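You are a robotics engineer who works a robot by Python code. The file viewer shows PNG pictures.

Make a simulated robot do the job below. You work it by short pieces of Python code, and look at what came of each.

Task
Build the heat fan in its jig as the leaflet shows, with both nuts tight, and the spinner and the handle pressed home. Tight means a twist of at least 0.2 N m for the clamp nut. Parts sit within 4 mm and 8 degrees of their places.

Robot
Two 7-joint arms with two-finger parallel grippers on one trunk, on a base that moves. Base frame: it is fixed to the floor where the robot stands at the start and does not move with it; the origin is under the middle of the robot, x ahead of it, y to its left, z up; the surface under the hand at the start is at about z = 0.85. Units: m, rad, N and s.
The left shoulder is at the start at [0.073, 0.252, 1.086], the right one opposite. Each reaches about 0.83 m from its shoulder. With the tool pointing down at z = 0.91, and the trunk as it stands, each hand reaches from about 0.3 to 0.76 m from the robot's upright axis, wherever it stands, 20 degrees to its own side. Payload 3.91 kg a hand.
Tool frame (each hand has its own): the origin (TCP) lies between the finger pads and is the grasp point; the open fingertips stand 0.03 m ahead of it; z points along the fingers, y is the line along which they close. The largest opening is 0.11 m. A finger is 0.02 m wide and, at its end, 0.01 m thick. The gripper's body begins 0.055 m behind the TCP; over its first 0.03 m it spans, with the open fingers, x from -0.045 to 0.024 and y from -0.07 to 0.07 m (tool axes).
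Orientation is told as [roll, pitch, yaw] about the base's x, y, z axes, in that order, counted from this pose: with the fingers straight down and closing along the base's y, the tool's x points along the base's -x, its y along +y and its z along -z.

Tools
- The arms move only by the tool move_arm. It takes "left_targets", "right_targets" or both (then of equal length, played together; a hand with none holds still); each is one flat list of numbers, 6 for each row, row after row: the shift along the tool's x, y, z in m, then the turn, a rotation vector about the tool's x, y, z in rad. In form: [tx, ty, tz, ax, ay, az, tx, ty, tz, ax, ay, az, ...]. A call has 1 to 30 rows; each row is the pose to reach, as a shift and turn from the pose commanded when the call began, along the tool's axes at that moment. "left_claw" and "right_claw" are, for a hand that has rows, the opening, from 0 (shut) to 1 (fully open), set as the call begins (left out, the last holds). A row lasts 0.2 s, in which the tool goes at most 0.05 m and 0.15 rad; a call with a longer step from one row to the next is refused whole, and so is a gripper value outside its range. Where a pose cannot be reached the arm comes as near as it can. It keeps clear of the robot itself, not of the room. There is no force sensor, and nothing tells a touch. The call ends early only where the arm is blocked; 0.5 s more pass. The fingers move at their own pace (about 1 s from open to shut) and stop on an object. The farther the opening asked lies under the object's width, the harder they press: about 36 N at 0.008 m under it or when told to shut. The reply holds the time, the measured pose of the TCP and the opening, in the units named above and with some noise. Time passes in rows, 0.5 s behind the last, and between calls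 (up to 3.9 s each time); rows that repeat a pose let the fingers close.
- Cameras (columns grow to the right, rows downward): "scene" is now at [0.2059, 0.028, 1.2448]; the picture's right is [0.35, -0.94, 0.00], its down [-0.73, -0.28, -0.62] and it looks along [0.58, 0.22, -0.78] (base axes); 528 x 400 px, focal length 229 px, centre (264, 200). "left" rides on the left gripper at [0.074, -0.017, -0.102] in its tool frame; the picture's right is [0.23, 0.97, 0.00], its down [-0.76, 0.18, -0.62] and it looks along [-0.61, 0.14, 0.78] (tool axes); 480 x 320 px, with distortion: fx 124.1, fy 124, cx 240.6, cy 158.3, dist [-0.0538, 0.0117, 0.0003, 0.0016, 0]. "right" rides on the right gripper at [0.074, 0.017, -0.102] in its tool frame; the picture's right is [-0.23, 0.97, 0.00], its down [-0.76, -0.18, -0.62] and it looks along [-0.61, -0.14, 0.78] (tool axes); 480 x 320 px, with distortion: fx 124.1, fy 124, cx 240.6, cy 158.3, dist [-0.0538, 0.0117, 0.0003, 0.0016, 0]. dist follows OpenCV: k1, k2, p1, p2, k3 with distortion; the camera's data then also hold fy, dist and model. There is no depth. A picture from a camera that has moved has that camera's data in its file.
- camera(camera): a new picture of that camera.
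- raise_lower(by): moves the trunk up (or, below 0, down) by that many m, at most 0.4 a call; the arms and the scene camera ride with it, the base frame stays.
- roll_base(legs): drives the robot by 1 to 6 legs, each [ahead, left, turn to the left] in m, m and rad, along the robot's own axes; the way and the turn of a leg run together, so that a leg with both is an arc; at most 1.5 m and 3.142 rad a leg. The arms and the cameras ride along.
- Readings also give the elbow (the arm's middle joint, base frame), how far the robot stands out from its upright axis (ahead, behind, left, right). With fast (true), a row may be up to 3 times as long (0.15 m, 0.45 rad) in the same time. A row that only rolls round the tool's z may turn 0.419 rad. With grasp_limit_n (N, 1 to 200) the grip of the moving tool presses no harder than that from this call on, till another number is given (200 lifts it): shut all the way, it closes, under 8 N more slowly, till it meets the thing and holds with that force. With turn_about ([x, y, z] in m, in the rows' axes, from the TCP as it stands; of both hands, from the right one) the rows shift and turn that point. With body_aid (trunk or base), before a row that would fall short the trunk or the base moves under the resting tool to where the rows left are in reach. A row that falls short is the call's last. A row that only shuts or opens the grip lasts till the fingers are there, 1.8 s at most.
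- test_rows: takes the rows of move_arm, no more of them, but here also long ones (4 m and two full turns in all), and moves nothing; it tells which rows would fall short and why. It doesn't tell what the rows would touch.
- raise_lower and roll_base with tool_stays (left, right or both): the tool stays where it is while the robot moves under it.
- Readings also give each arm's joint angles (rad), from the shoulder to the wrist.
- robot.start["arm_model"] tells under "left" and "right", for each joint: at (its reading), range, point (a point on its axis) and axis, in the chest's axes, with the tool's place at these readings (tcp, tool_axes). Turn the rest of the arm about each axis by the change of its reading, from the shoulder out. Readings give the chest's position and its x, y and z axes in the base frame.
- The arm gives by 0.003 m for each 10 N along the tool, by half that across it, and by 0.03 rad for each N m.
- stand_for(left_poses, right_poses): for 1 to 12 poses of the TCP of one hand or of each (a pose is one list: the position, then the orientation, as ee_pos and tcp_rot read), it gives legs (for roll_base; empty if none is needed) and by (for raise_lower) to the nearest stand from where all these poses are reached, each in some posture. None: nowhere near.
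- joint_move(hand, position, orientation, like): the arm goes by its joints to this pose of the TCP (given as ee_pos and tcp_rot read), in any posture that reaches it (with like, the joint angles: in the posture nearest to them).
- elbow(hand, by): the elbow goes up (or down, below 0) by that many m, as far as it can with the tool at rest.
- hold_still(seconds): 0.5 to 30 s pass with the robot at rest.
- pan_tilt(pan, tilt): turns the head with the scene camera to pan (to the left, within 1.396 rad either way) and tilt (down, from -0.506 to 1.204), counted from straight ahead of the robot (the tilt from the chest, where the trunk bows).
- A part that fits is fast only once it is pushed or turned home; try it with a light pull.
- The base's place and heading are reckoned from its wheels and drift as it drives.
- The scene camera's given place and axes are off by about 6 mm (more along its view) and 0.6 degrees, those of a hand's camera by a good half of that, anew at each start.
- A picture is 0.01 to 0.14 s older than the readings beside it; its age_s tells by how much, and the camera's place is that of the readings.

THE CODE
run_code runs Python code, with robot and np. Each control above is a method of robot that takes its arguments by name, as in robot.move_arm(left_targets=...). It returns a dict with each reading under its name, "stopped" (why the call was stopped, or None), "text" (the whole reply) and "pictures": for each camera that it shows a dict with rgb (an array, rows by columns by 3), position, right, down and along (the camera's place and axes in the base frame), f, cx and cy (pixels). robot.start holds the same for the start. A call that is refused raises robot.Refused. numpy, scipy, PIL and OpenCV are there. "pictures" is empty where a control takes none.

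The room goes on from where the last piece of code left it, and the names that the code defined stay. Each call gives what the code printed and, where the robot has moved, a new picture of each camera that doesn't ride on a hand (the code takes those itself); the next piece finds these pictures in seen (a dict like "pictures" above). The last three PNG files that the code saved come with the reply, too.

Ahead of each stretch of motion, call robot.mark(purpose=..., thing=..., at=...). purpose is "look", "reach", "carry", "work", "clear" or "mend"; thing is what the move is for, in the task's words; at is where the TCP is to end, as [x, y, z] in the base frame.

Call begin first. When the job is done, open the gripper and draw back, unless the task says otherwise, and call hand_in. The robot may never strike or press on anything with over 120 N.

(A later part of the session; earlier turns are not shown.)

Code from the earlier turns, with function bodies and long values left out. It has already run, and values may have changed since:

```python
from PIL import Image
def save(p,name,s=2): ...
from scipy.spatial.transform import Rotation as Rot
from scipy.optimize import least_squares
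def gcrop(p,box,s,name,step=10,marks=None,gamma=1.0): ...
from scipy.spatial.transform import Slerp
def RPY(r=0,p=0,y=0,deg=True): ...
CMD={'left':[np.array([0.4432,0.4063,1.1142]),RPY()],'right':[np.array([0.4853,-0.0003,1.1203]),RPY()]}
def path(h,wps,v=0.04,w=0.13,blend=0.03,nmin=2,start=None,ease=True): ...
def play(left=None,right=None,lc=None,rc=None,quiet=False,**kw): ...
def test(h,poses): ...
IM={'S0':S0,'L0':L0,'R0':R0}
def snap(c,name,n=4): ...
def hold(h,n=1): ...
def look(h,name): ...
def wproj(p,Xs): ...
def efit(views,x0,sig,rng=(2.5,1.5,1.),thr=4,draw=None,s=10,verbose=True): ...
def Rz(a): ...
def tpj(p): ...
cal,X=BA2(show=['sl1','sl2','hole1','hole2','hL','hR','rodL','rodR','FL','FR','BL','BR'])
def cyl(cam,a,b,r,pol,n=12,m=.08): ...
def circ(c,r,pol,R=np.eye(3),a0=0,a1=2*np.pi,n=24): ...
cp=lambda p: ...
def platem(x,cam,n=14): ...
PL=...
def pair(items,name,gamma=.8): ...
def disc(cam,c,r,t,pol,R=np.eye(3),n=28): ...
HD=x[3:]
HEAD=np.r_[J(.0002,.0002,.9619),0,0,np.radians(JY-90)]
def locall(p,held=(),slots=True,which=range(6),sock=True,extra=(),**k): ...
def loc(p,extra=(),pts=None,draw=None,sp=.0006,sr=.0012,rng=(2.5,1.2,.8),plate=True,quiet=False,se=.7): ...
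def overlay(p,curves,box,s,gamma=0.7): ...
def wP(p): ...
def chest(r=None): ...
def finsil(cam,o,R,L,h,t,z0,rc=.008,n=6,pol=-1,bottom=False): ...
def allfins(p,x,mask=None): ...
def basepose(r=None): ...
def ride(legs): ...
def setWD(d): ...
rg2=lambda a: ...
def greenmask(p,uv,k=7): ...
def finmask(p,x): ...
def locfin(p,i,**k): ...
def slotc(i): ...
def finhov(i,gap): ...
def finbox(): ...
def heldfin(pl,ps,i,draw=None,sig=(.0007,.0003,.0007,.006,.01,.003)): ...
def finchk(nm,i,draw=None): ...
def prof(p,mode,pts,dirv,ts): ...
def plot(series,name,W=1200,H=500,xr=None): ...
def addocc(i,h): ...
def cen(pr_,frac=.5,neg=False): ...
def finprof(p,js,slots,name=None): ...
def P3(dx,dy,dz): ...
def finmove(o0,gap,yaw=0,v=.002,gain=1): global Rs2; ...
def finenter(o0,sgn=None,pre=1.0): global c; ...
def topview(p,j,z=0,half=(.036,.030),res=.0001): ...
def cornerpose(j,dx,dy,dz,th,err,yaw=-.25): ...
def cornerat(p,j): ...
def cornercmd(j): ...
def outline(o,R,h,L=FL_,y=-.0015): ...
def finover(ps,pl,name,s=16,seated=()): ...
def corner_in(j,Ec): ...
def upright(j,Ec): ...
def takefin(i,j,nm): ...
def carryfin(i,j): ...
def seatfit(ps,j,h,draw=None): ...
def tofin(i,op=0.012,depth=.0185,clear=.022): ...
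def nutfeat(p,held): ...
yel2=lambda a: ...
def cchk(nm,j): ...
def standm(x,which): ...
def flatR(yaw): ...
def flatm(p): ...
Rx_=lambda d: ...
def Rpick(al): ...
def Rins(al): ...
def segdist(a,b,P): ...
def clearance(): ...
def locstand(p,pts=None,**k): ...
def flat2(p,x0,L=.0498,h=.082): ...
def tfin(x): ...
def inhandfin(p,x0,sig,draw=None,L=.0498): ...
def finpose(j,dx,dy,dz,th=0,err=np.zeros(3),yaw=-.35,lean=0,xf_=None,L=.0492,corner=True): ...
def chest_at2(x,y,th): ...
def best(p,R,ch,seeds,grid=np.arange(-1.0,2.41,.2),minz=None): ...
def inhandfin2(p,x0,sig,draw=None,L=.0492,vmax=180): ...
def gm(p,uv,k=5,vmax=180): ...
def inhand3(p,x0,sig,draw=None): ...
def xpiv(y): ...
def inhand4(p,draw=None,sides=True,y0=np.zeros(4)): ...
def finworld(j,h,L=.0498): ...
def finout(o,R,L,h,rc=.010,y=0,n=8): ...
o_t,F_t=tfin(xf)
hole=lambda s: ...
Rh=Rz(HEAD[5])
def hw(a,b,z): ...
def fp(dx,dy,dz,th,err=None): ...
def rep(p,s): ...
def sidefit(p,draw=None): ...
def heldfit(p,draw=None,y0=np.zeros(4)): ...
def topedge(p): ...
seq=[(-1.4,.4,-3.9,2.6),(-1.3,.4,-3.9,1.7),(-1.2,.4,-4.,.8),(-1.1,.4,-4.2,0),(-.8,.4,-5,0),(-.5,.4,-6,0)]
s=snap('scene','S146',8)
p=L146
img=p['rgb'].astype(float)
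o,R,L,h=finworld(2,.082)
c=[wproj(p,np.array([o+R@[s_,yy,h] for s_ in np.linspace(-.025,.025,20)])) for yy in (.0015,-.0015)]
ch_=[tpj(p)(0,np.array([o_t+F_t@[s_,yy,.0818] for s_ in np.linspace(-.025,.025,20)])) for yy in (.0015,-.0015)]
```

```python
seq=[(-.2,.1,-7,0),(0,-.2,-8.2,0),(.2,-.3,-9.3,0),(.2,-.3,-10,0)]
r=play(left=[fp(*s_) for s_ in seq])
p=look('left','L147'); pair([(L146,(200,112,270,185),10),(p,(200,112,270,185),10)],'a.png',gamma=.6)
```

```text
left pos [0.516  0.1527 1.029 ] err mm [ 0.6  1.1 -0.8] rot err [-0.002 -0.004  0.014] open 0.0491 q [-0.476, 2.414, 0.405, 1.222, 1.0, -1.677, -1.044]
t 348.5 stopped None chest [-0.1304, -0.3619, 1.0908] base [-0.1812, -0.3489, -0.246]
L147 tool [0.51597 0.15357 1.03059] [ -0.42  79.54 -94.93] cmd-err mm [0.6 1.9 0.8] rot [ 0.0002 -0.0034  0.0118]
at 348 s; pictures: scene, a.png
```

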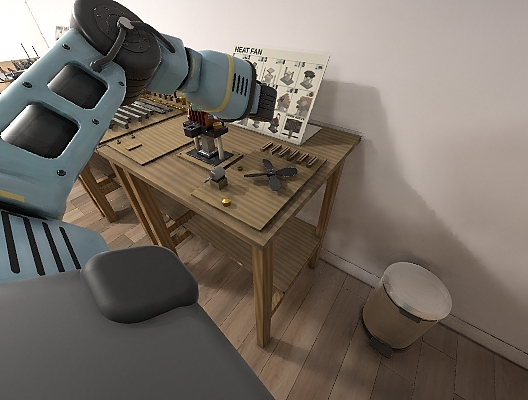

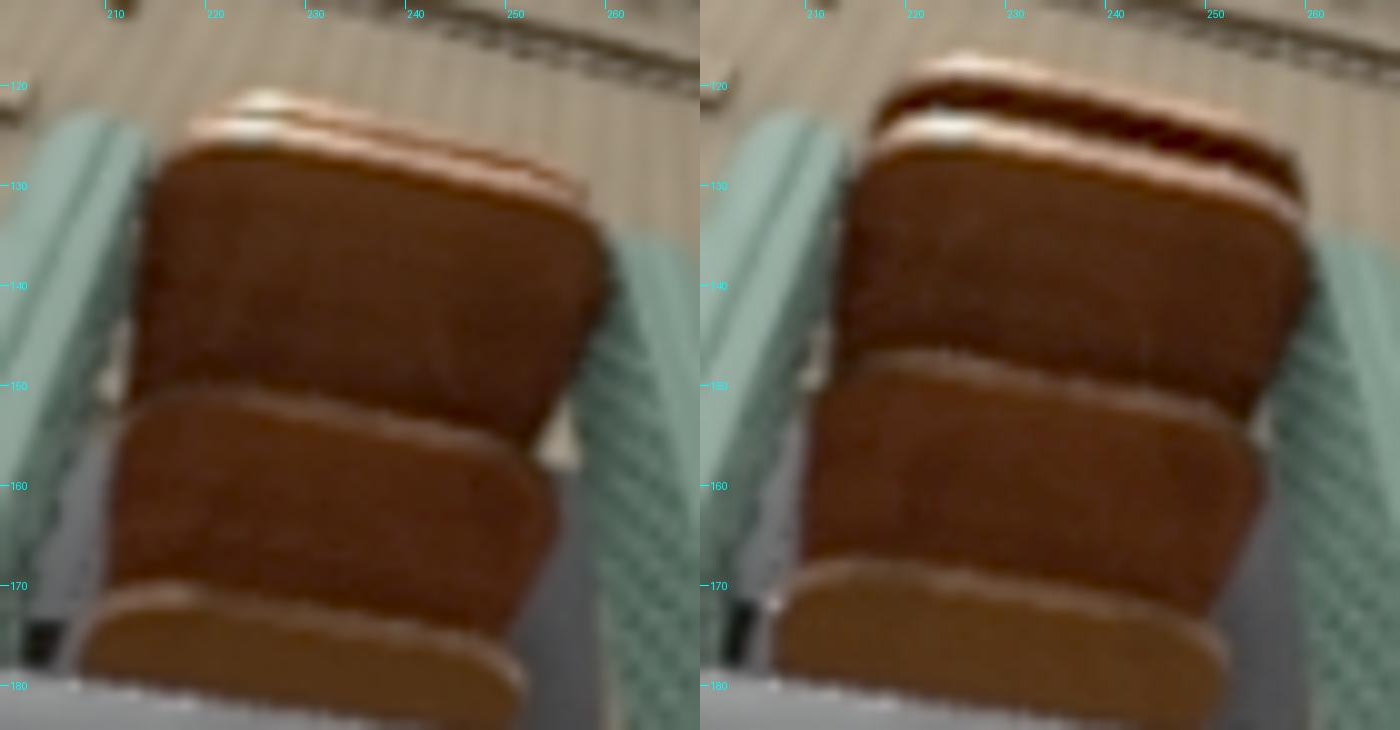

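```python
r=play(left=[fp(.2,-.4,-11,0),fp(.2,-.4,-11.4,0)],quiet=True)
robot.mark(purpose='clear',thing='last tall fin',at=[float(v) for v in CMD['left'][0]+[0,-.04,.03]])
r=play(left=hold('left'),lc=.064)
p=look('left','L148'); img=p['rgb'].astype(float)
cs=[]
for j,h in ((2,.082),(3,.082),(4,.066),(5,.05)):
    o,R,L,h=finworld(j,h); c=wproj(p,np.array([o+R@[s_,-.0015,h] for s_ in np.linspace(-.025,.025,20)]))
    for u in (228,240):
        v=float(np.interp(u,c[:,0],c[:,1])); v0=int(v)-4; print(j,u,round(v,2),v0,np.round(img[v0:v0+10,u,0]).astype(int))
gcrop(p,(185,105,290,190),12,'a.png',gamma=.6)
```

```text
left pos [0.5144 0.1523 1.0277] err mm [-1.   0.8 -0.7] rot err [ 0.    -0.004  0.013] open 0.0644 q [-0.48, 2.416, 0.405, 1.22, 1.0, -1.676, -1.042]
t 349.5 stopped None chest [-0.1305, -0.3619, 1.0908] base [-0.1812, -0.3489, -0.246]
L148 tool [0.51534 0.15342 1.02903] [ -0.17  79.56 -94.61] cmd-err mm [-0.1  1.9  0.6] rot [ 0.0005 -0.0043  0.0131]
2 228 116.74 112 [121 125 129 134 179 226 105  33  31  30]
2 240 119.44 115 [120 122 129 141 169 140  67  28  27  24]
3 228 124.81 120 [ 31  30  27  34 110 219 146  62  40  42]
3 240 127.42 123 [ 27  24  21  68 169 210 108  44  40  41]
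4 228 147.5 143 [28 27 24 34 68 70 54 42 40 40]
4 240 149.83 145 [28 26 24 24 37 53 48 40 40 39]
5 228 169.13 165 [30 30 30 40 64 61 50 42 41 42]
5 240 171.17 167 [30 28 28 39 51 53 44 42 42 41]
at 350 s; pictures: scene, a.png
```

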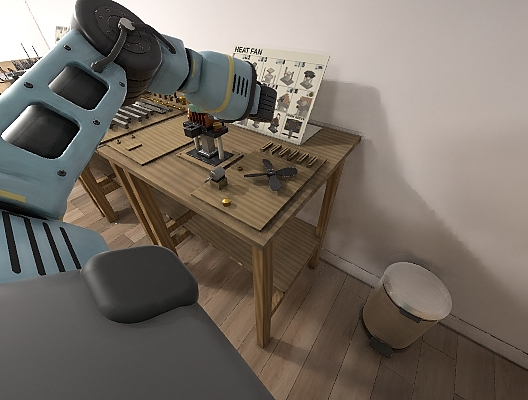

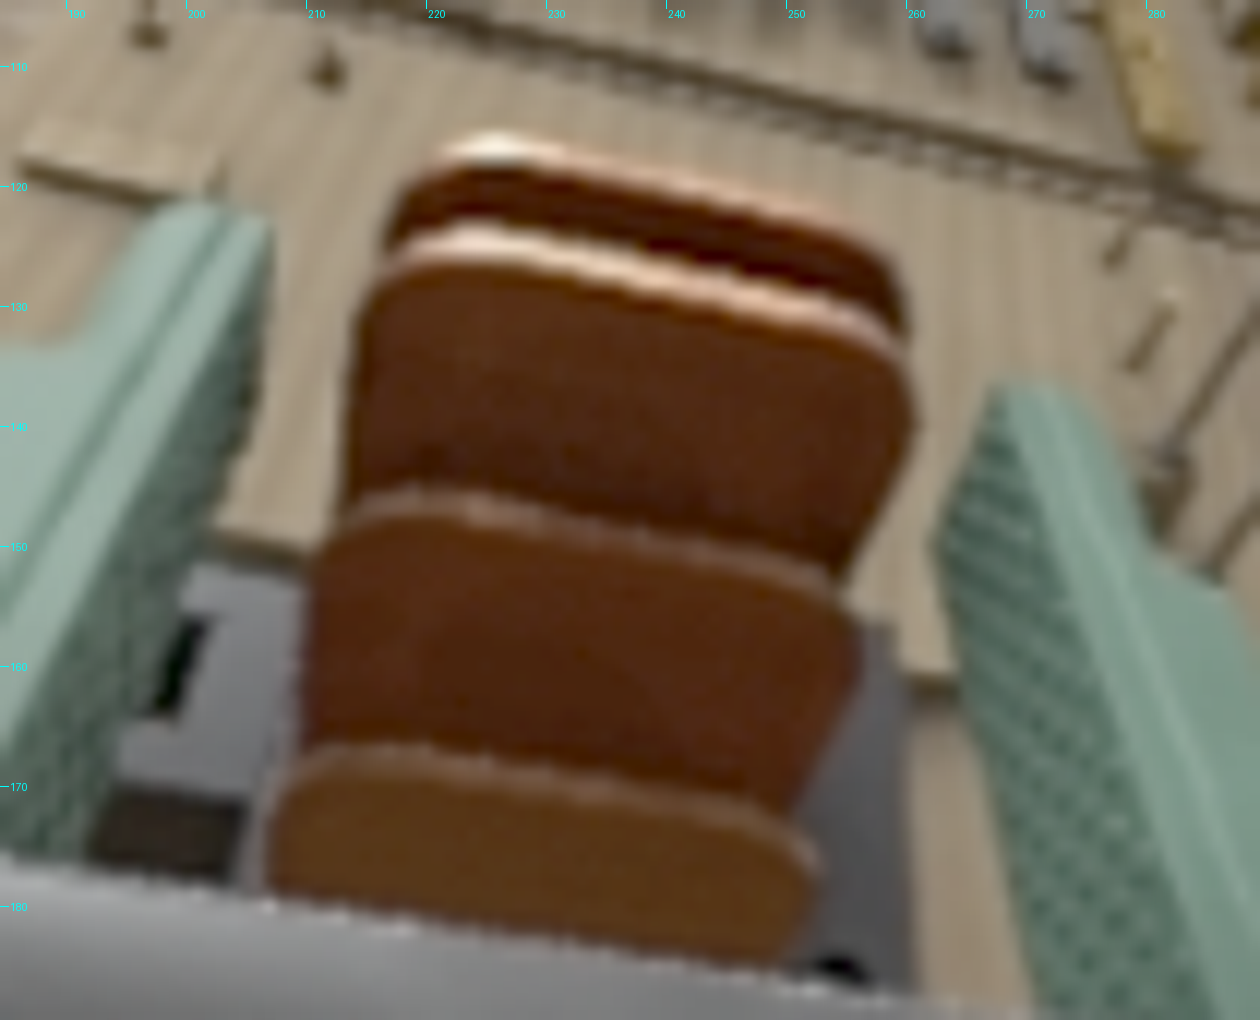

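```python
addocc(3,.0824)
mc=np.array([.40,.043,.895]); items=[]
for k,p in IM.items():
    try:
        uv=np.ravel(wproj(p,mc)); H,W=p['rgb'].shape[:2]; d=mc-cp(p)
        if d@p['along']>0.3*np.linalg.norm(d) and 25<uv[0]<W-25 and 15<uv[1]<H-15:
            sc=np.linalg.norm(np.ravel(wproj(p,mc+[0,.007,.007]))-uv)+np.linalg.norm(np.ravel(wproj(p,mc+[.01,0,0]))-uv)
            items.append((sc,k,uv,np.round(cp(p),2)))
    except Exception as e: pass
items.sort(key=lambda t:-t[0])
for it in items[:60]: print(round(it[0],1),it[1],it[2].round(0),it[3])
```

```text
20.5 L145 [104. 300.] [0.49 0.08 1.12]
20.4 L148 [105. 301.] [0.5  0.07 1.11]
20.3 L144 [105. 300.] [0.49 0.08 1.12]
20.2 L147 [106. 301.] [0.5  0.07 1.11]
19.7 L143 [105. 298.] [0.49 0.08 1.13]
19.3 L146 [111. 299.] [0.5  0.07 1.12]
18.4 R64 [389.  48.] [ 0.51 -0.16  1.14]
18.4 R48 [389.  48.] [ 0.51 -0.16  1.14]
18.3 R62 [389.  48.] [ 0.51 -0.16  1.14]
18.3 R58 [389.  48.] [ 0.51 -0.16  1.14]
18.3 R53 [389.  48.] [ 0.51 -0.16  1.14]
18.3 R59 [389.  48.] [ 0.51 -0.16  1.14]
18.3 R51 [389.  48.] [ 0.51 -0.16  1.14]
18.3 R70 [389.  48.] [ 0.51 -0.16  1.14]
18.3 R63 [389.  48.] [ 0.51 -0.16  1.14]
18.3 R40 [389.  48.] [ 0.51 -0.17  1.15]
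18.3 R71 [389.  48.] [ 0.51 -0.16  1.14]
18.3 R73 [389.  48.] [ 0.51 -0.16  1.14]
18.3 R60 [389.  48.] [ 0.51 -0.16  1.14]
18.3 R43 [389.  48.] [ 0.51 -0.17  1.15]
18.3 R41 [389.  48.] [ 0.51 -0.17  1.15]
18.3 R46 [389.  48.] [ 0.51 -0.17  1.15]
18.3 R47 [389.  48.] [ 0.51 -0.17  1.15]
18.3 R61 [388.  48.] [ 0.51 -0.16  1.14]
18.2 R56 [388.  48.] [ 0.51 -0.17  1.15]
18.0 R39 [387.  48.] [ 0.51 -0.16  1.15]
17.9 R38 [387.  49.] [ 0.51 -0.16  1.15]
17.1 L140 [90. 59.] [0.63 0.12 1.12]
14.5 L142 [131. 293.] [0.5  0.08 1.17]
14.1 R37 [357.  81.] [ 0.45 -0.14  1.15]
13.7 R29 [359.  82.] [ 0.46 -0.16  1.14]
13.7 R27 [359.  82.] [ 0.46 -0.16  1.14]
13.7 R2 [359.  82.] [ 0.46 -0.17  1.14]
13.7 R16 [359.  82.] [ 0.46 -0.16  1.14]
13.7 R17 [359.  82.] [ 0.46 -0.17  1.14]
13.6 R1 [359.  81.] [ 0.46 -0.17  1.14]
13.6 R28 [359.  82.] [ 0.46 -0.16  1.14]
13.6 R21 [359.  82.] [ 0.46 -0.17  1.14]
13.6 R31 [359.  82.] [ 0.46 -0.16  1.14]
13.6 R33 [359.  82.] [ 0.46 -0.17  1.15]
13.5 R30 [358.  83.] [ 0.45 -0.16  1.15]
13.5 R35 [359.  82.] [ 0.46 -0.17  1.15]
12.8 L73 [333.  15.] [0.5  0.13 1.14]
12.7 L78 [332.  23.] [0.5  0.12 1.13]
12.5 L141 [202.  54.] [0.46 0.08 1.12]
11.9 L0 [42. 20.] [0.38 0.39 1.21]
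11.6 S71 [287. 270.] [0.26 0.03 1.23]
11.6 S73 [286. 270.] [0.26 0.03 1.23]
11.5 S77 [286. 271.] [0.26 0.03 1.23]
11.5 S70 [286. 271.] [0.26 0.03 1.23]
11.3 S51 [287. 271.] [0.26 0.03 1.24]
11.3 S56 [287. 271.] [0.26 0.03 1.24]
11.2 S58 [287. 271.] [0.26 0.03 1.24]
11.2 S48 [287. 271.] [0.26 0.03 1.24]
11.1 S38 [286. 272.] [0.26 0.03 1.25]
11.0 S39 [286. 272.] [0.26 0.03 1.25]
11.0 S46 [286. 272.] [0.26 0.03 1.25]
11.0 S43 [287. 272.] [0.26 0.03 1.25]
11.0 S47 [286. 272.] [0.26 0.03 1.25]
11.0 S42 [287. 272.] [0.26 0.03 1.25]
at 350 s; pictures: none, as the robot has not moved
```

```python
def around(p,c,half,size=520):
    uv=np.ravel(wproj(p,c)); H,W=p['rgb'].shape[:2]; u,v=int(np.clip(uv[0],half,W-half)),int(np.clip(uv[1],half,H-half)); return (p,(u-half,v-half,u+half,v+half),int(size/(2*half)))
pair([around(IM['R48'],mc,38),around(IM['L140'],mc,38),around(IM['L73'],mc,32)],'a.png',gamma=.7)
pair([around(IM['L141'],mc,40),around(IM['S70'],mc,26),around(IM['S139'],mc,26)],'b.png',gamma=.7)
pair([(IM['L133'],(330,120,480,300),5),(IM['L139'],(350,170,480,320),6)],'c.png',gamma=.9)
```

```text
at 350 s; pictures: a.png, b.png, c.png
```

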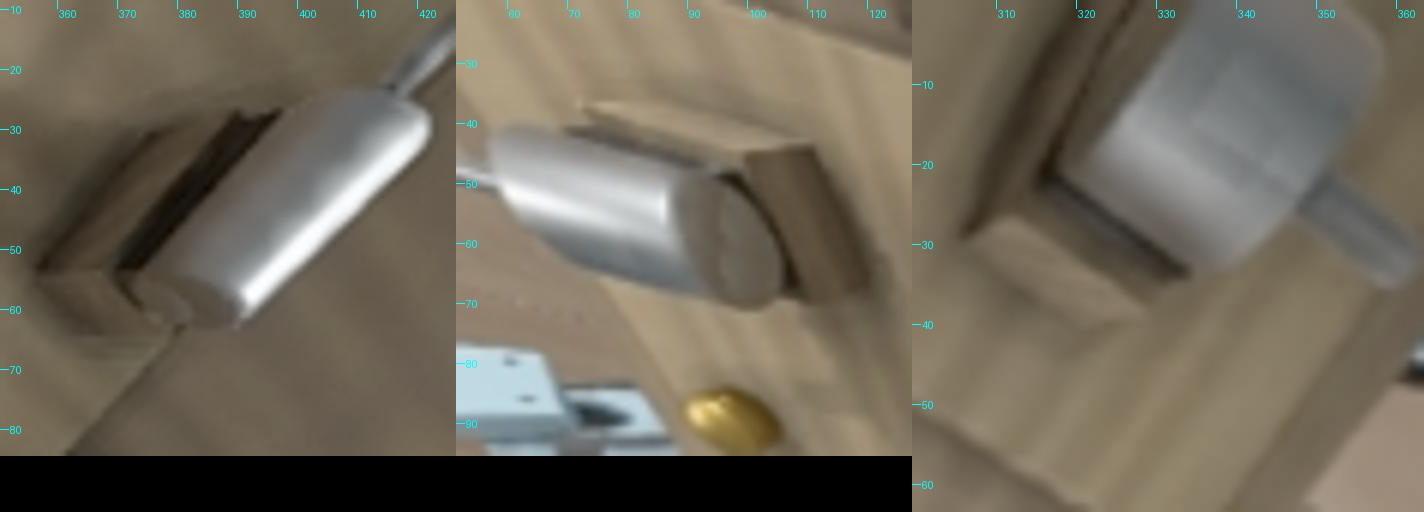

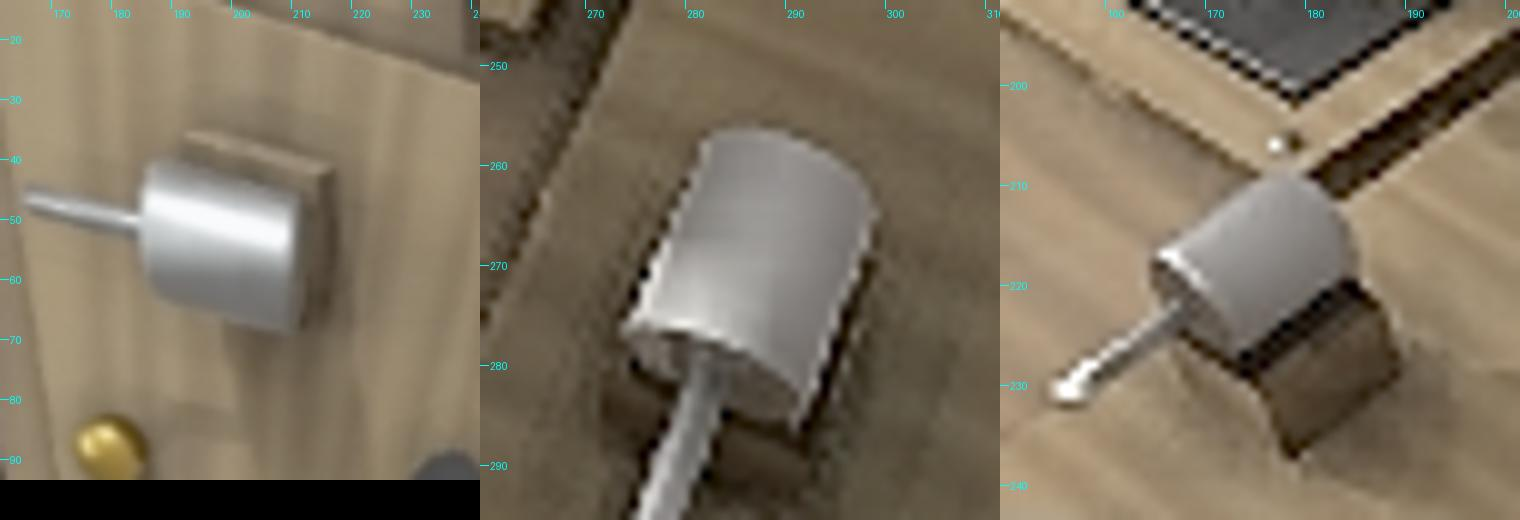

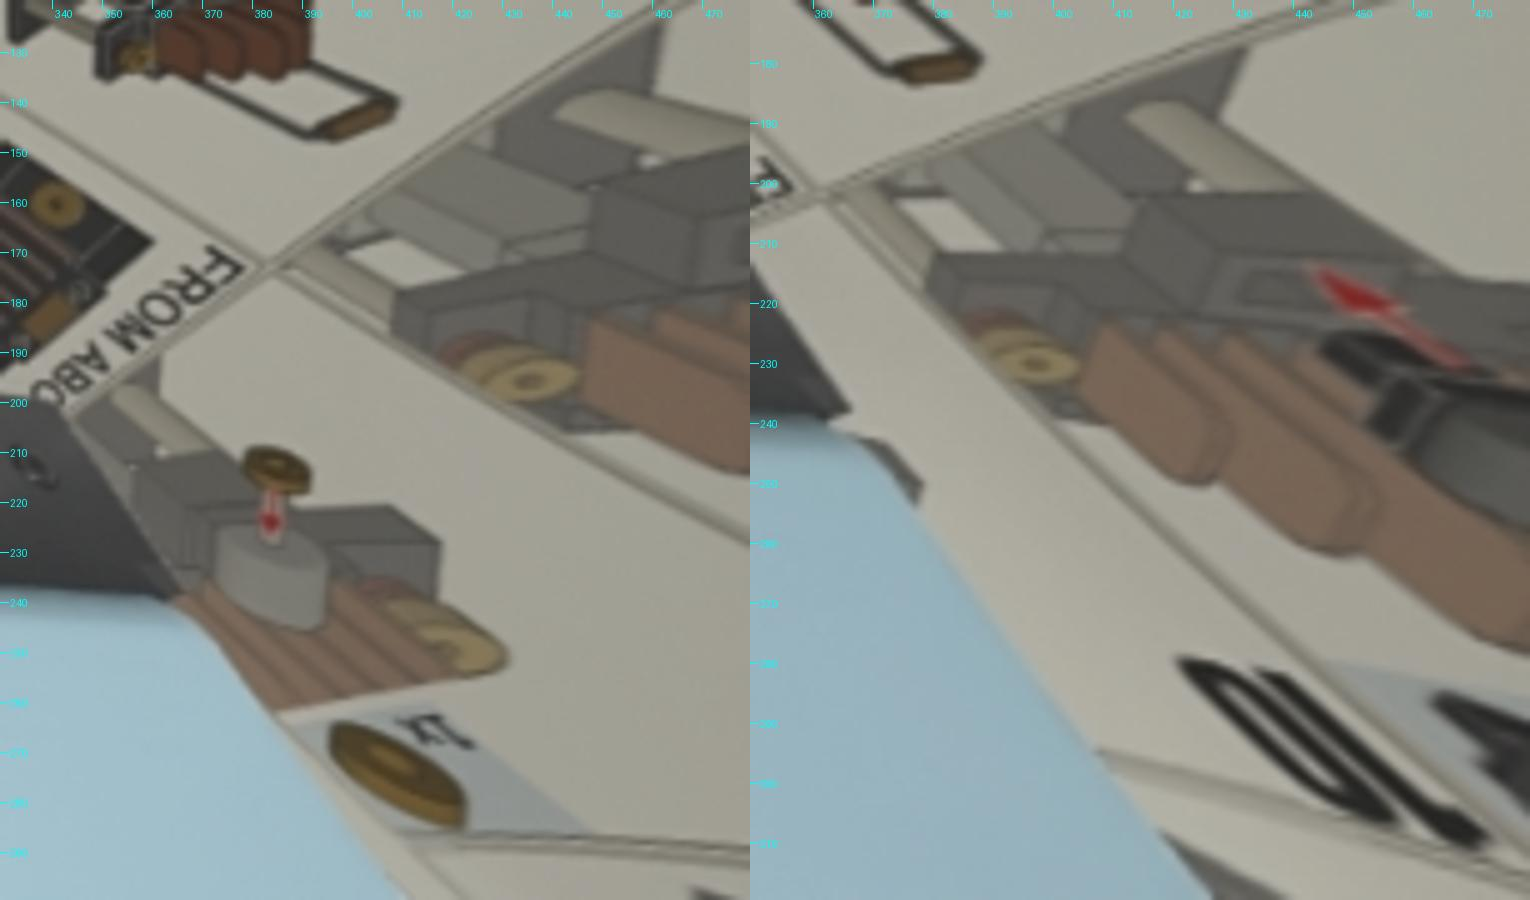

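```python
def Rax(yaw):  # columns: side, up, axis(+ex)
    a=np.array([np.cos(yaw),np.sin(yaw),0]); u=np.array([0,0,1.]); return np.c_[np.cross(u,a),u,a]
def motor_curves(x,n=16):
    c=x[:3]; R=Rax(x[3]); a=R[:,2]; r,hl,sl,sr=x[4:8]
    return [circ(c+a*hl,r,0,R,n=n*2)[:,:3],circ(c-a*hl,r,0,R,n=n*2)[:,:3],circ(c-a*(hl+sl),sr,0,R,n=8)[:,:3],circ(c-a*hl,sr,0,R,n=8)[:,:3]]
xm=np.array([.402,.0412,.9012,np.radians(-4.5),.018,.018,.033,.003])
def ovl(items,cv,name,size=520,gamma=.7):
    ims=[]
    for p,c,half in items:
        _,box,s=around(p,c,half,size); ims.append(overlay(p,cv,box,s,gamma))
    nc=min(3,len(ims)); im=Image.new('RGB',(size*nc,size*((len(ims)+nc-1)//nc)))
    for i,o in enumerate(ims): im.paste(o,(size*(i%nc),size*(i//nc)))
    im.save(name)
for k in ('R48','L140','L73','L78','L141','S70','S139','S46'): print(k,'e' in IM[k])
pL=L140; gcrop(pL,(40,0,330,130),5,'b.png',marks=np.vstack([wproj(pL,np.array([X[k] for k in ('collar','hub','BR','FR','tipshaft')])),wproj(pL,platem(PL,cp(pL),24)[:,:3])]),gamma=.7)
mc=np.array([.39,.043,.895])
ovl([(IM['R48'],mc,42),(L140,mc,42),(IM['L78'],mc,36),(L141,mc,36),(IM['S70'],mc,28),(IM['S139'],mc,22)],motor_curves(xm),'a.png')
```

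```text
R48 True
L140 False
L73 True
L78 True
L141 True
S70 True
S139 False
S46 False
at 350 s; pictures: b.png, a.png
```

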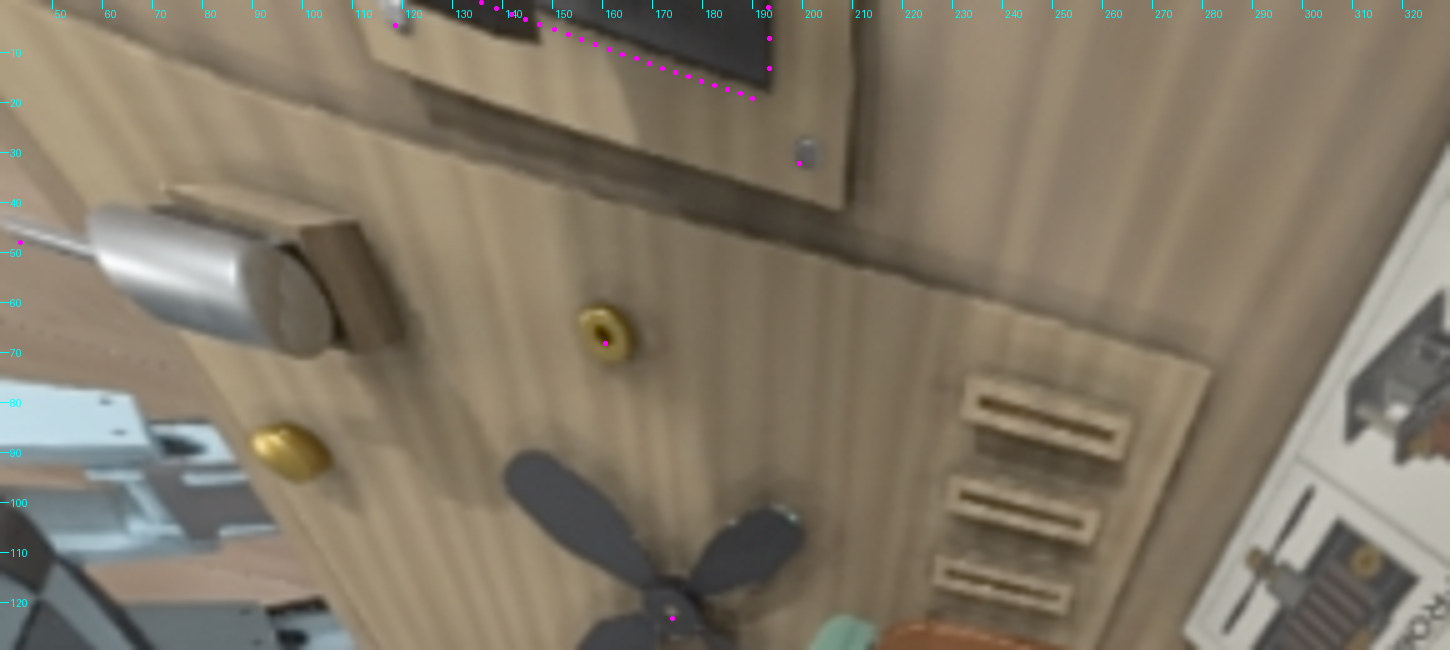

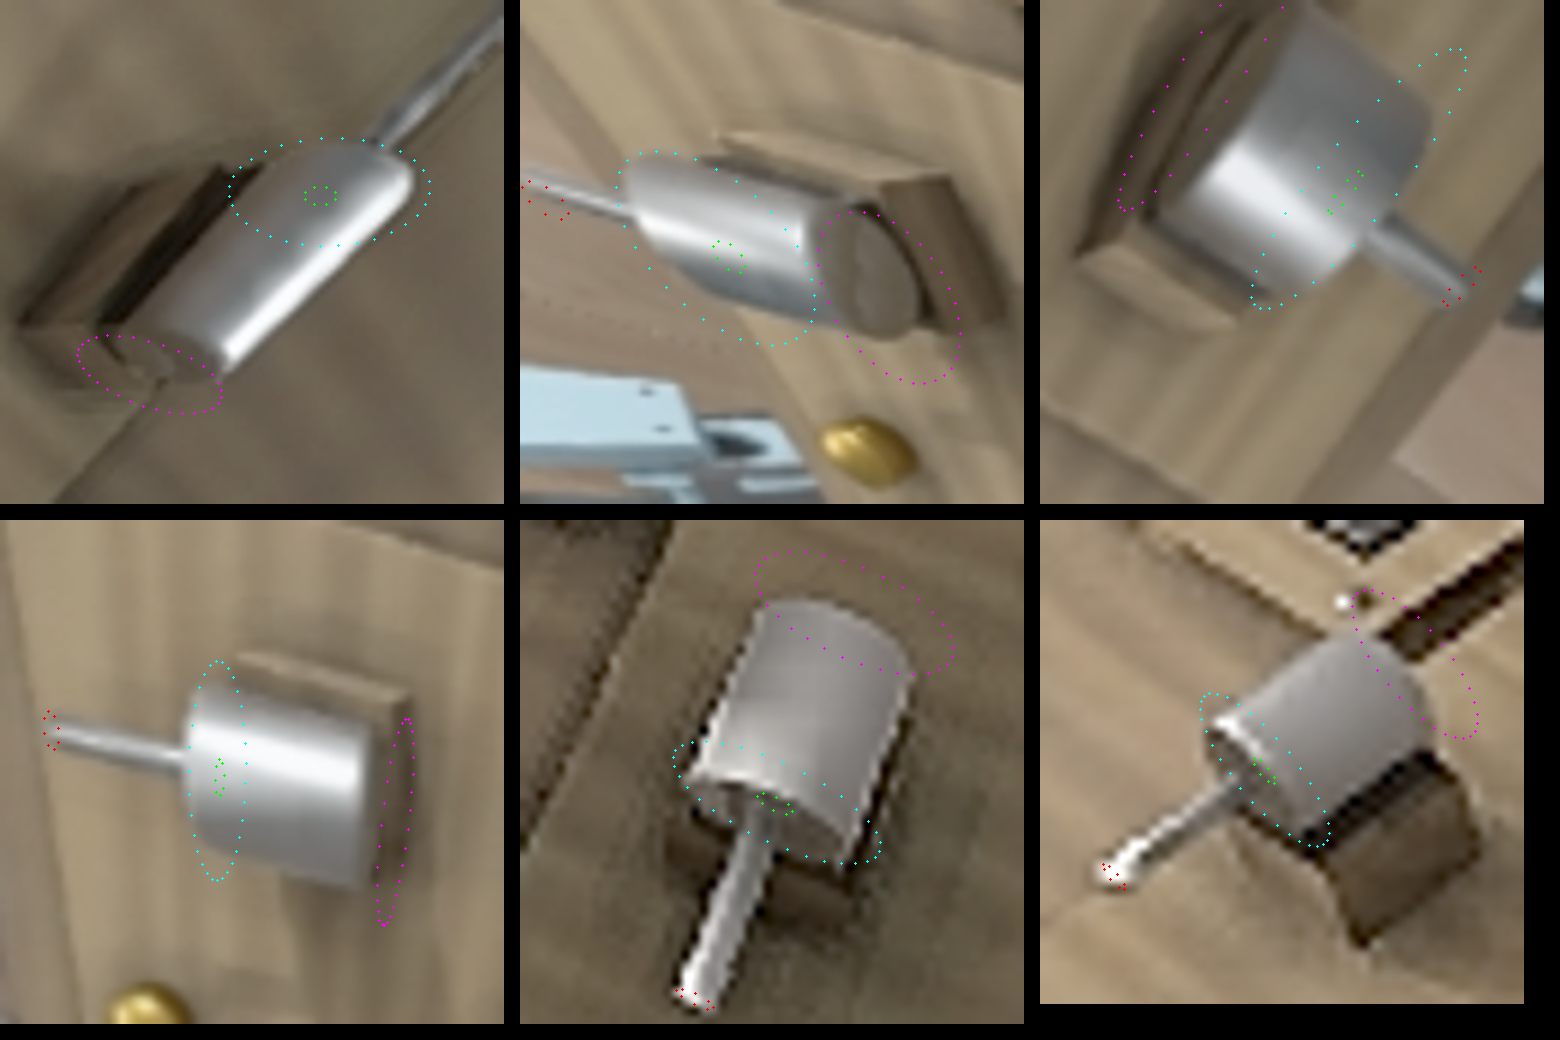

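```python
loc(L140,[],pts={'collar':(159.8,66.2),'hub':(173.8,122.0),'BR':(200.6,30.0)},plate=False,sp=.003,sr=.003,rng=(1,))
locall(IM['S139'],slots=False,sp=.002)
def motsil(cam,x,pol=1,body=True,shaft=True,n=24):
    c=x[:3]; R=Rax(x[3]) if len(x)<9 else x[8]; a=R[:,2]; r,hl,sl,sr=x[4:8]; out=[]
    out.append(cyl(cam,c-a*hl,c+a*hl,r,pol,10))
    out.append(disc(cam,c+a*hl,r,2*hl,pol,R,n=n))
    out.append(cyl(cam,c-a*(hl+sl),c-a*(hl+.012),sr,pol,8))
    return np.vstack(out)
xm=np.array([.398,.0415,.9012,np.radians(-4.5),.014,.016,.031,.0025])
ratio=lambda a:100*(a[...,0]-a[...,2])/(a[...,0]+a[...,2]+10)*2
def mview(p,x0):
    c=cp(p); M=motsil(c,x0); keep=M[:,2]>x0[2]-.008
    side=((c-M[:,:3])*(M[:,:3]-M[:,6:9])).sum(1)>0
    def f(x):
        cc_=x[:3]; R=Rax(x[3]); a=R[:,2]; r,hl,sl,sr=x[4:8]
        return motsil(c,x)[keep]
    return (p,ratio,f)
xm=efit([mview(IM[k],xm) for k in ('R48','L140','L78','L141','S70','S139')],xm,[.003,.003,.003,.05,.002,.002,.0001,.001],rng=(3,2,1.2,1),thr=3,draw='a.png')
print(np.degrees(xm[3]))
```

```text
L140 shift [-1.4 -2.6 -0.8] [ 0.0002 -0.0002  0.0056] n [] med px 0.62 [[0.6, 0.1], [-0.0, 0.2], [-0.5, -0.3]]
  true tool [0.64011 0.02934 1.03992] [  0.3  -10.13 -93.19] minus cmd [ 0.1 -0.7 -0.1]
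S139 shift [0.3 0.2 0.2] [ 0.0001 -0.0001 -0.    ] n [66] med px 0.04 
fit [ 0.39802  0.04261  0.90101 -0.06726  0.01398  0.01583  0.031    0.00274] sd [0.00007 0.00005 0.00009 0.0018  0.00005 0.00008 0.0001  0.00005] n [32, 37, 36, 52, 49, 33] rms px 0.48
-3.8539906823010117
at 350 s; pictures: a.png
```

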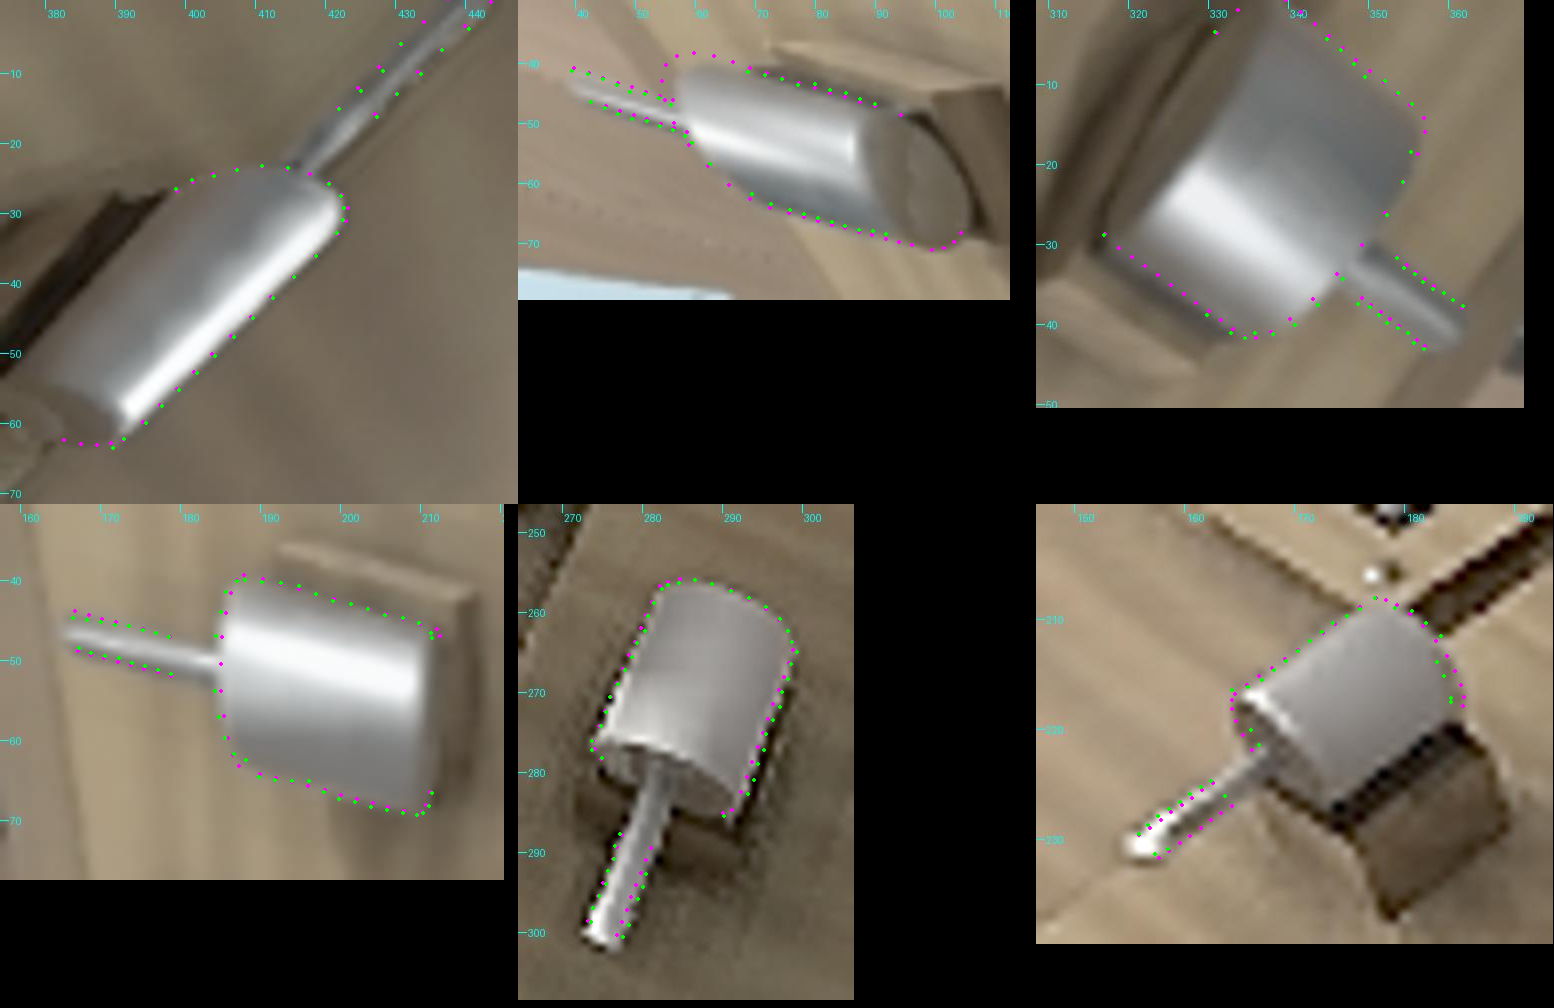

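```python
obs=[('L140',1,1,1,99.5,44.5),('L140',1,1,0,110.5,43.5),('L140',-1,1,0,71.5,36.3),('L140',1,-1,0,119.5,67.5),('R48',1,-1,0,356.5,53.5),('R48',1,-1,1,368,53.5),('R48',-1,-1,0,375,31),('S139',-1,-1,0,179,237.5),('S139',1,-1,0,189.5,228.5),('S139',-1,-1,1,175,229.5),('L141',1,1,0,217,41.5),('L141',-1,1,0,192.5,35.2),('L141',1,1,1,214.5,44)]
def cb(x,i,j,k): return np.r_[x[:2],0]+Rz(xm[3])@[i*x[2],j*x[3],x[4] if k else .860]
so=least_squares(lambda x:np.concatenate([np.ravel(wproj(IM[n],cb(x,i,j,k)))-[u,v] for n,i,j,k,u,v in obs]),[.402,.042,.016,.016,.88],loss='soft_l1')
xcr=so.x; print(xcr,np.round(so.fun,1))
def boxc(c,yaw,a,b,z0,z1,n=8):
    out=[]; Q=[(-a,-b),(a,-b),(a,b),(-a,b)]
    for i in range(4):
        for t in np.linspace(0,1,n):
            q=np.array(Q[i])*(1-t)+np.array(Q[(i+1)%4])*t
            out+=[np.r_[c[:2],0]+Rz(yaw)@[*q,z] for z in (z0,z1)]+[np.r_[c[:2],0]+Rz(yaw)@[*Q[i],z0+(z1-z0)*t]]
    return np.array(out)
cv=[boxc(xcr,xm[3],xcr[2],xcr[3],.86,xcr[4]),boxc(xcr,xm[3],.013,.013,xcr[4],.887)]+motor_curves(xm)[:2]
ovl([(IM['R48'],mc,42),(L140,mc,42),(IM['L78'],mc,36),(L141,mc,36),(IM['S70'],mc,28),(IM['S139'],mc,22)],cv,'a.png',gamma=.5)
```

```text
[0.39764 0.04263 0.01651 0.01563 0.88457] [-1.1  0.4  0.5 -0.1 15.5 -0.3  0.7 -1.5 -0.1  0.5 -0.4 -0.3  0.9 -0.5 -0.9  0.7  0.3  0.4  0.3  1.2 -0.   0.   3.4  0.2 -0.4 -0.8]
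at 350 s; pictures: a.png
```

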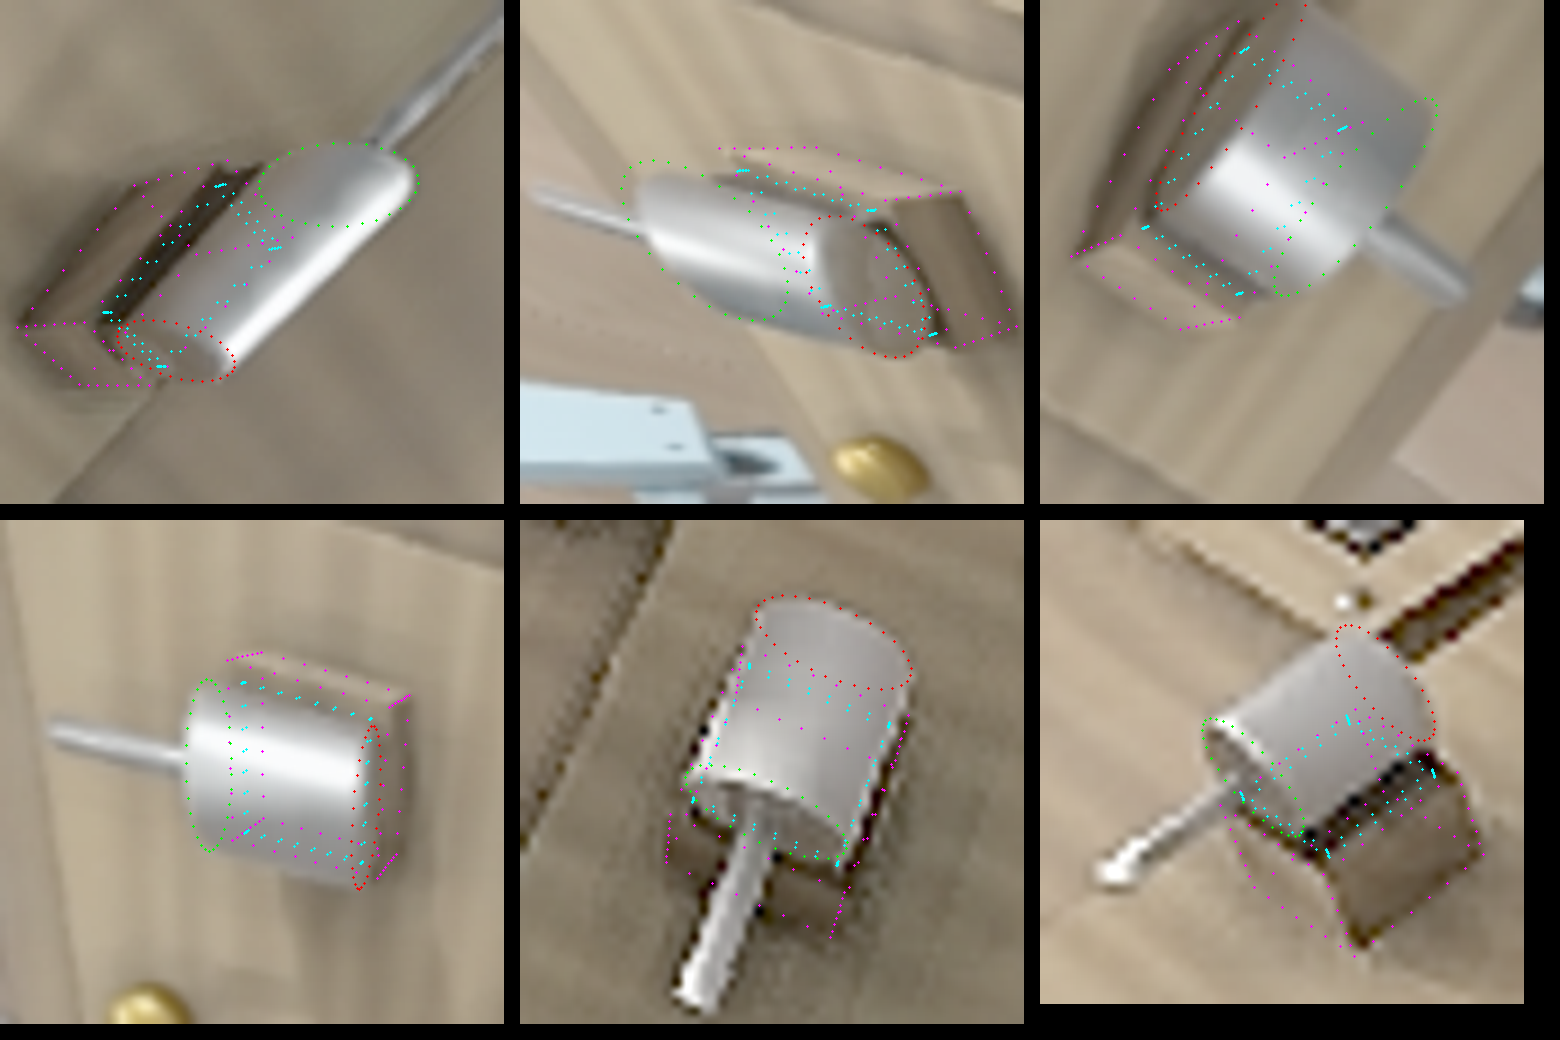

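```python
setWD(np.array([0,.002,0]))
Rm_=Rz(xm[3]-np.radians(.4))@RPY(0,-30,0)
Pg=xm[:3]-Rm_[:,2]*.0195
Ph=Pg-Rm_[:,2]*.035
print(best(Pg,Rm_,chest(),[[0,2,.3,1.8,2,-1.2,0]],minz=1.0))
sockc=HEAD[:3]+Rh@[0,HD[4],HD[3]]; print(sockc, best(sockc+[0,0,.017]-Rm_[:,2]*.0195,Rm_,chest(),[[0,2,.3,1.8,2,-1.2,0]],minz=1.0))
P0,R0_=CMD['left']
P1=P0-R0_[:,2]*.055+[0,0,.005]
Rmid=Slerp([0,1],Rot.from_matrix([R0_,Rm_]))(.85).as_matrix()
pp=path('left',[(P1,R0_),(Ph+[-.005,0,.05],Rmid),(Ph,Rm_)],v=.035,w=.135,blend=.025); print(len(pp)); test('left',pp)
for P_,R_ in pp: print(np.round(P_,3),np.round(P_+R_@[0,.045,.03],3),np.round(P_+R_@[0,-.045,.03],3),np.round(P_+R_@[-.045,.07,-.055],3))
```

```text
(np.float64(0.4647497418188853), np.int64(4), array([ 1.2695 ,  1.71442, -0.8    ,  2.04852,  1.32609, -1.02518,  0.64957]), array([0.02768, 0.20389, 1.11401]))
[0.46836 0.1858  0.97259] (np.float64(0.7986810413187344), np.int64(6), array([ 0.48922,  1.67503,  0.2    ,  1.4033 ,  1.63716, -1.20845,  0.02581]), array([0.05962, 0.19369, 1.1194 ]))
21
every row is in reach
[0.514 0.137 1.033] [0.561 0.163 1.027] [0.472 0.171 1.028] [0.578 0.069 0.998]
[0.51  0.112 1.039] [0.558 0.138 1.034] [0.468 0.146 1.034] [0.574 0.044 1.005]
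[0.503 0.1   1.04 ] [0.549 0.127 1.035] [0.46  0.131 1.03 ] [0.571 0.033 1.013]
[0.494 0.094 1.038] [0.539 0.123 1.034] [0.45  0.121 1.022] [0.568 0.029 1.023]
[0.484 0.09  1.035] [0.528 0.121 1.032] [0.44  0.113 1.014] [0.563 0.028 1.031]
[0.475 0.086 1.032] [0.517 0.12  1.029] [0.431 0.105 1.006] [0.556 0.029 1.04 ]
[0.465 0.082 1.029] [0.505 0.118 1.026] [0.423 0.096 0.998] [0.549 0.032 1.048]
[0.455 0.079 1.026] [0.494 0.117 1.023] [0.415 0.087 0.991] [0.54  0.035 1.055]
[0.446 0.075 1.023] [0.482 0.115 1.019] [0.408 0.078 0.985] [0.531 0.04  1.062]
[0.436 0.071 1.02 ] [0.47  0.113 1.015] [0.401 0.068 0.979] [0.52  0.045 1.068]
[0.427 0.068 1.017] [0.459 0.111 1.011] [0.395 0.059 0.974] [0.507 0.051 1.073]
[0.417 0.064 1.014] [0.447 0.108 1.007] [0.39 0.05 0.97] [0.494 0.057 1.077]
[0.407 0.06  1.011] [0.435 0.106 1.002] [0.384 0.041 0.967] [0.479 0.063 1.08 ]
[0.398 0.057 1.008] [0.424 0.103 0.997] [0.38  0.032 0.964] [0.464 0.07  1.082]
[0.388 0.053 1.005] [0.413 0.1   0.992] [0.375 0.023 0.962] [0.448 0.077 1.082]
[0.379 0.05  1.001] [0.402 0.096 0.985] [0.371 0.016 0.96 ] [0.431 0.084 1.079]
[0.373 0.047 0.994] [0.394 0.093 0.976] [0.369 0.009 0.956] [0.416 0.091 1.073]
[0.369 0.045 0.984] [0.389 0.091 0.963] [0.37  0.004 0.949] [0.403 0.098 1.061]
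[0.369 0.045 0.967] [0.388 0.089 0.944] [0.376 0.001 0.936] [0.395 0.106 1.041]
[0.37  0.045 0.954] [0.389 0.089 0.929] [ 0.38  -0.001  0.926] [0.39  0.111 1.025]
[0.371 0.045 0.948] [0.389 0.088 0.922] [ 0.382 -0.001  0.922] [0.387 0.114 1.018]
at 350 s; pictures: scene
```

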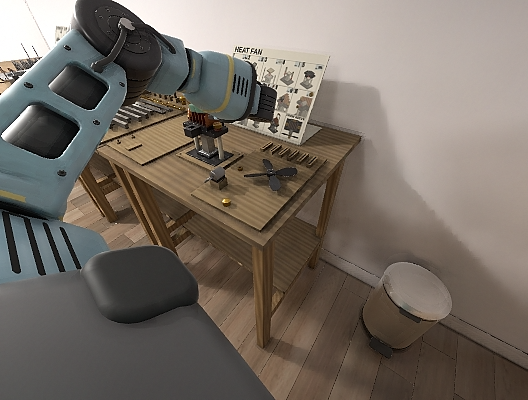

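```python
robot.mark(purpose='reach',thing='motor',at=[float(v) for v in Pg])
r=play(left=pp); clearance()
p=look('left','L149'); save(p,'a.png',3); s=snap('scene','S149'); gcrop(s,(160,80,300,220),8,'b.png')
```

```text
left pos [0.3725 0.0432 0.9483] err mm [ 1.7 -1.4  0.1] rot err [-0.002  0.002  0.012] open 0.0644 q [0.087, 1.333, 0.709, 2.103, 1.23, -1.436, 0.548]
t 354.4 stopped None chest [-0.1298, -0.361, 1.0923] base [-0.1812, -0.3489, -0.246]
elbow [0.024 0.201 1.019] wrist [0.277 0.052 1.112] forearm axis to fins 0.254
L149 tool [0.37188 0.04415 0.94891] [ -0.22 -29.95  -3.55] cmd-err mm [ 1.  -0.5  0.7] rot [-0.0032  0.0011  0.0103]
at 354 s; pictures: scene, a.png, b.png
```

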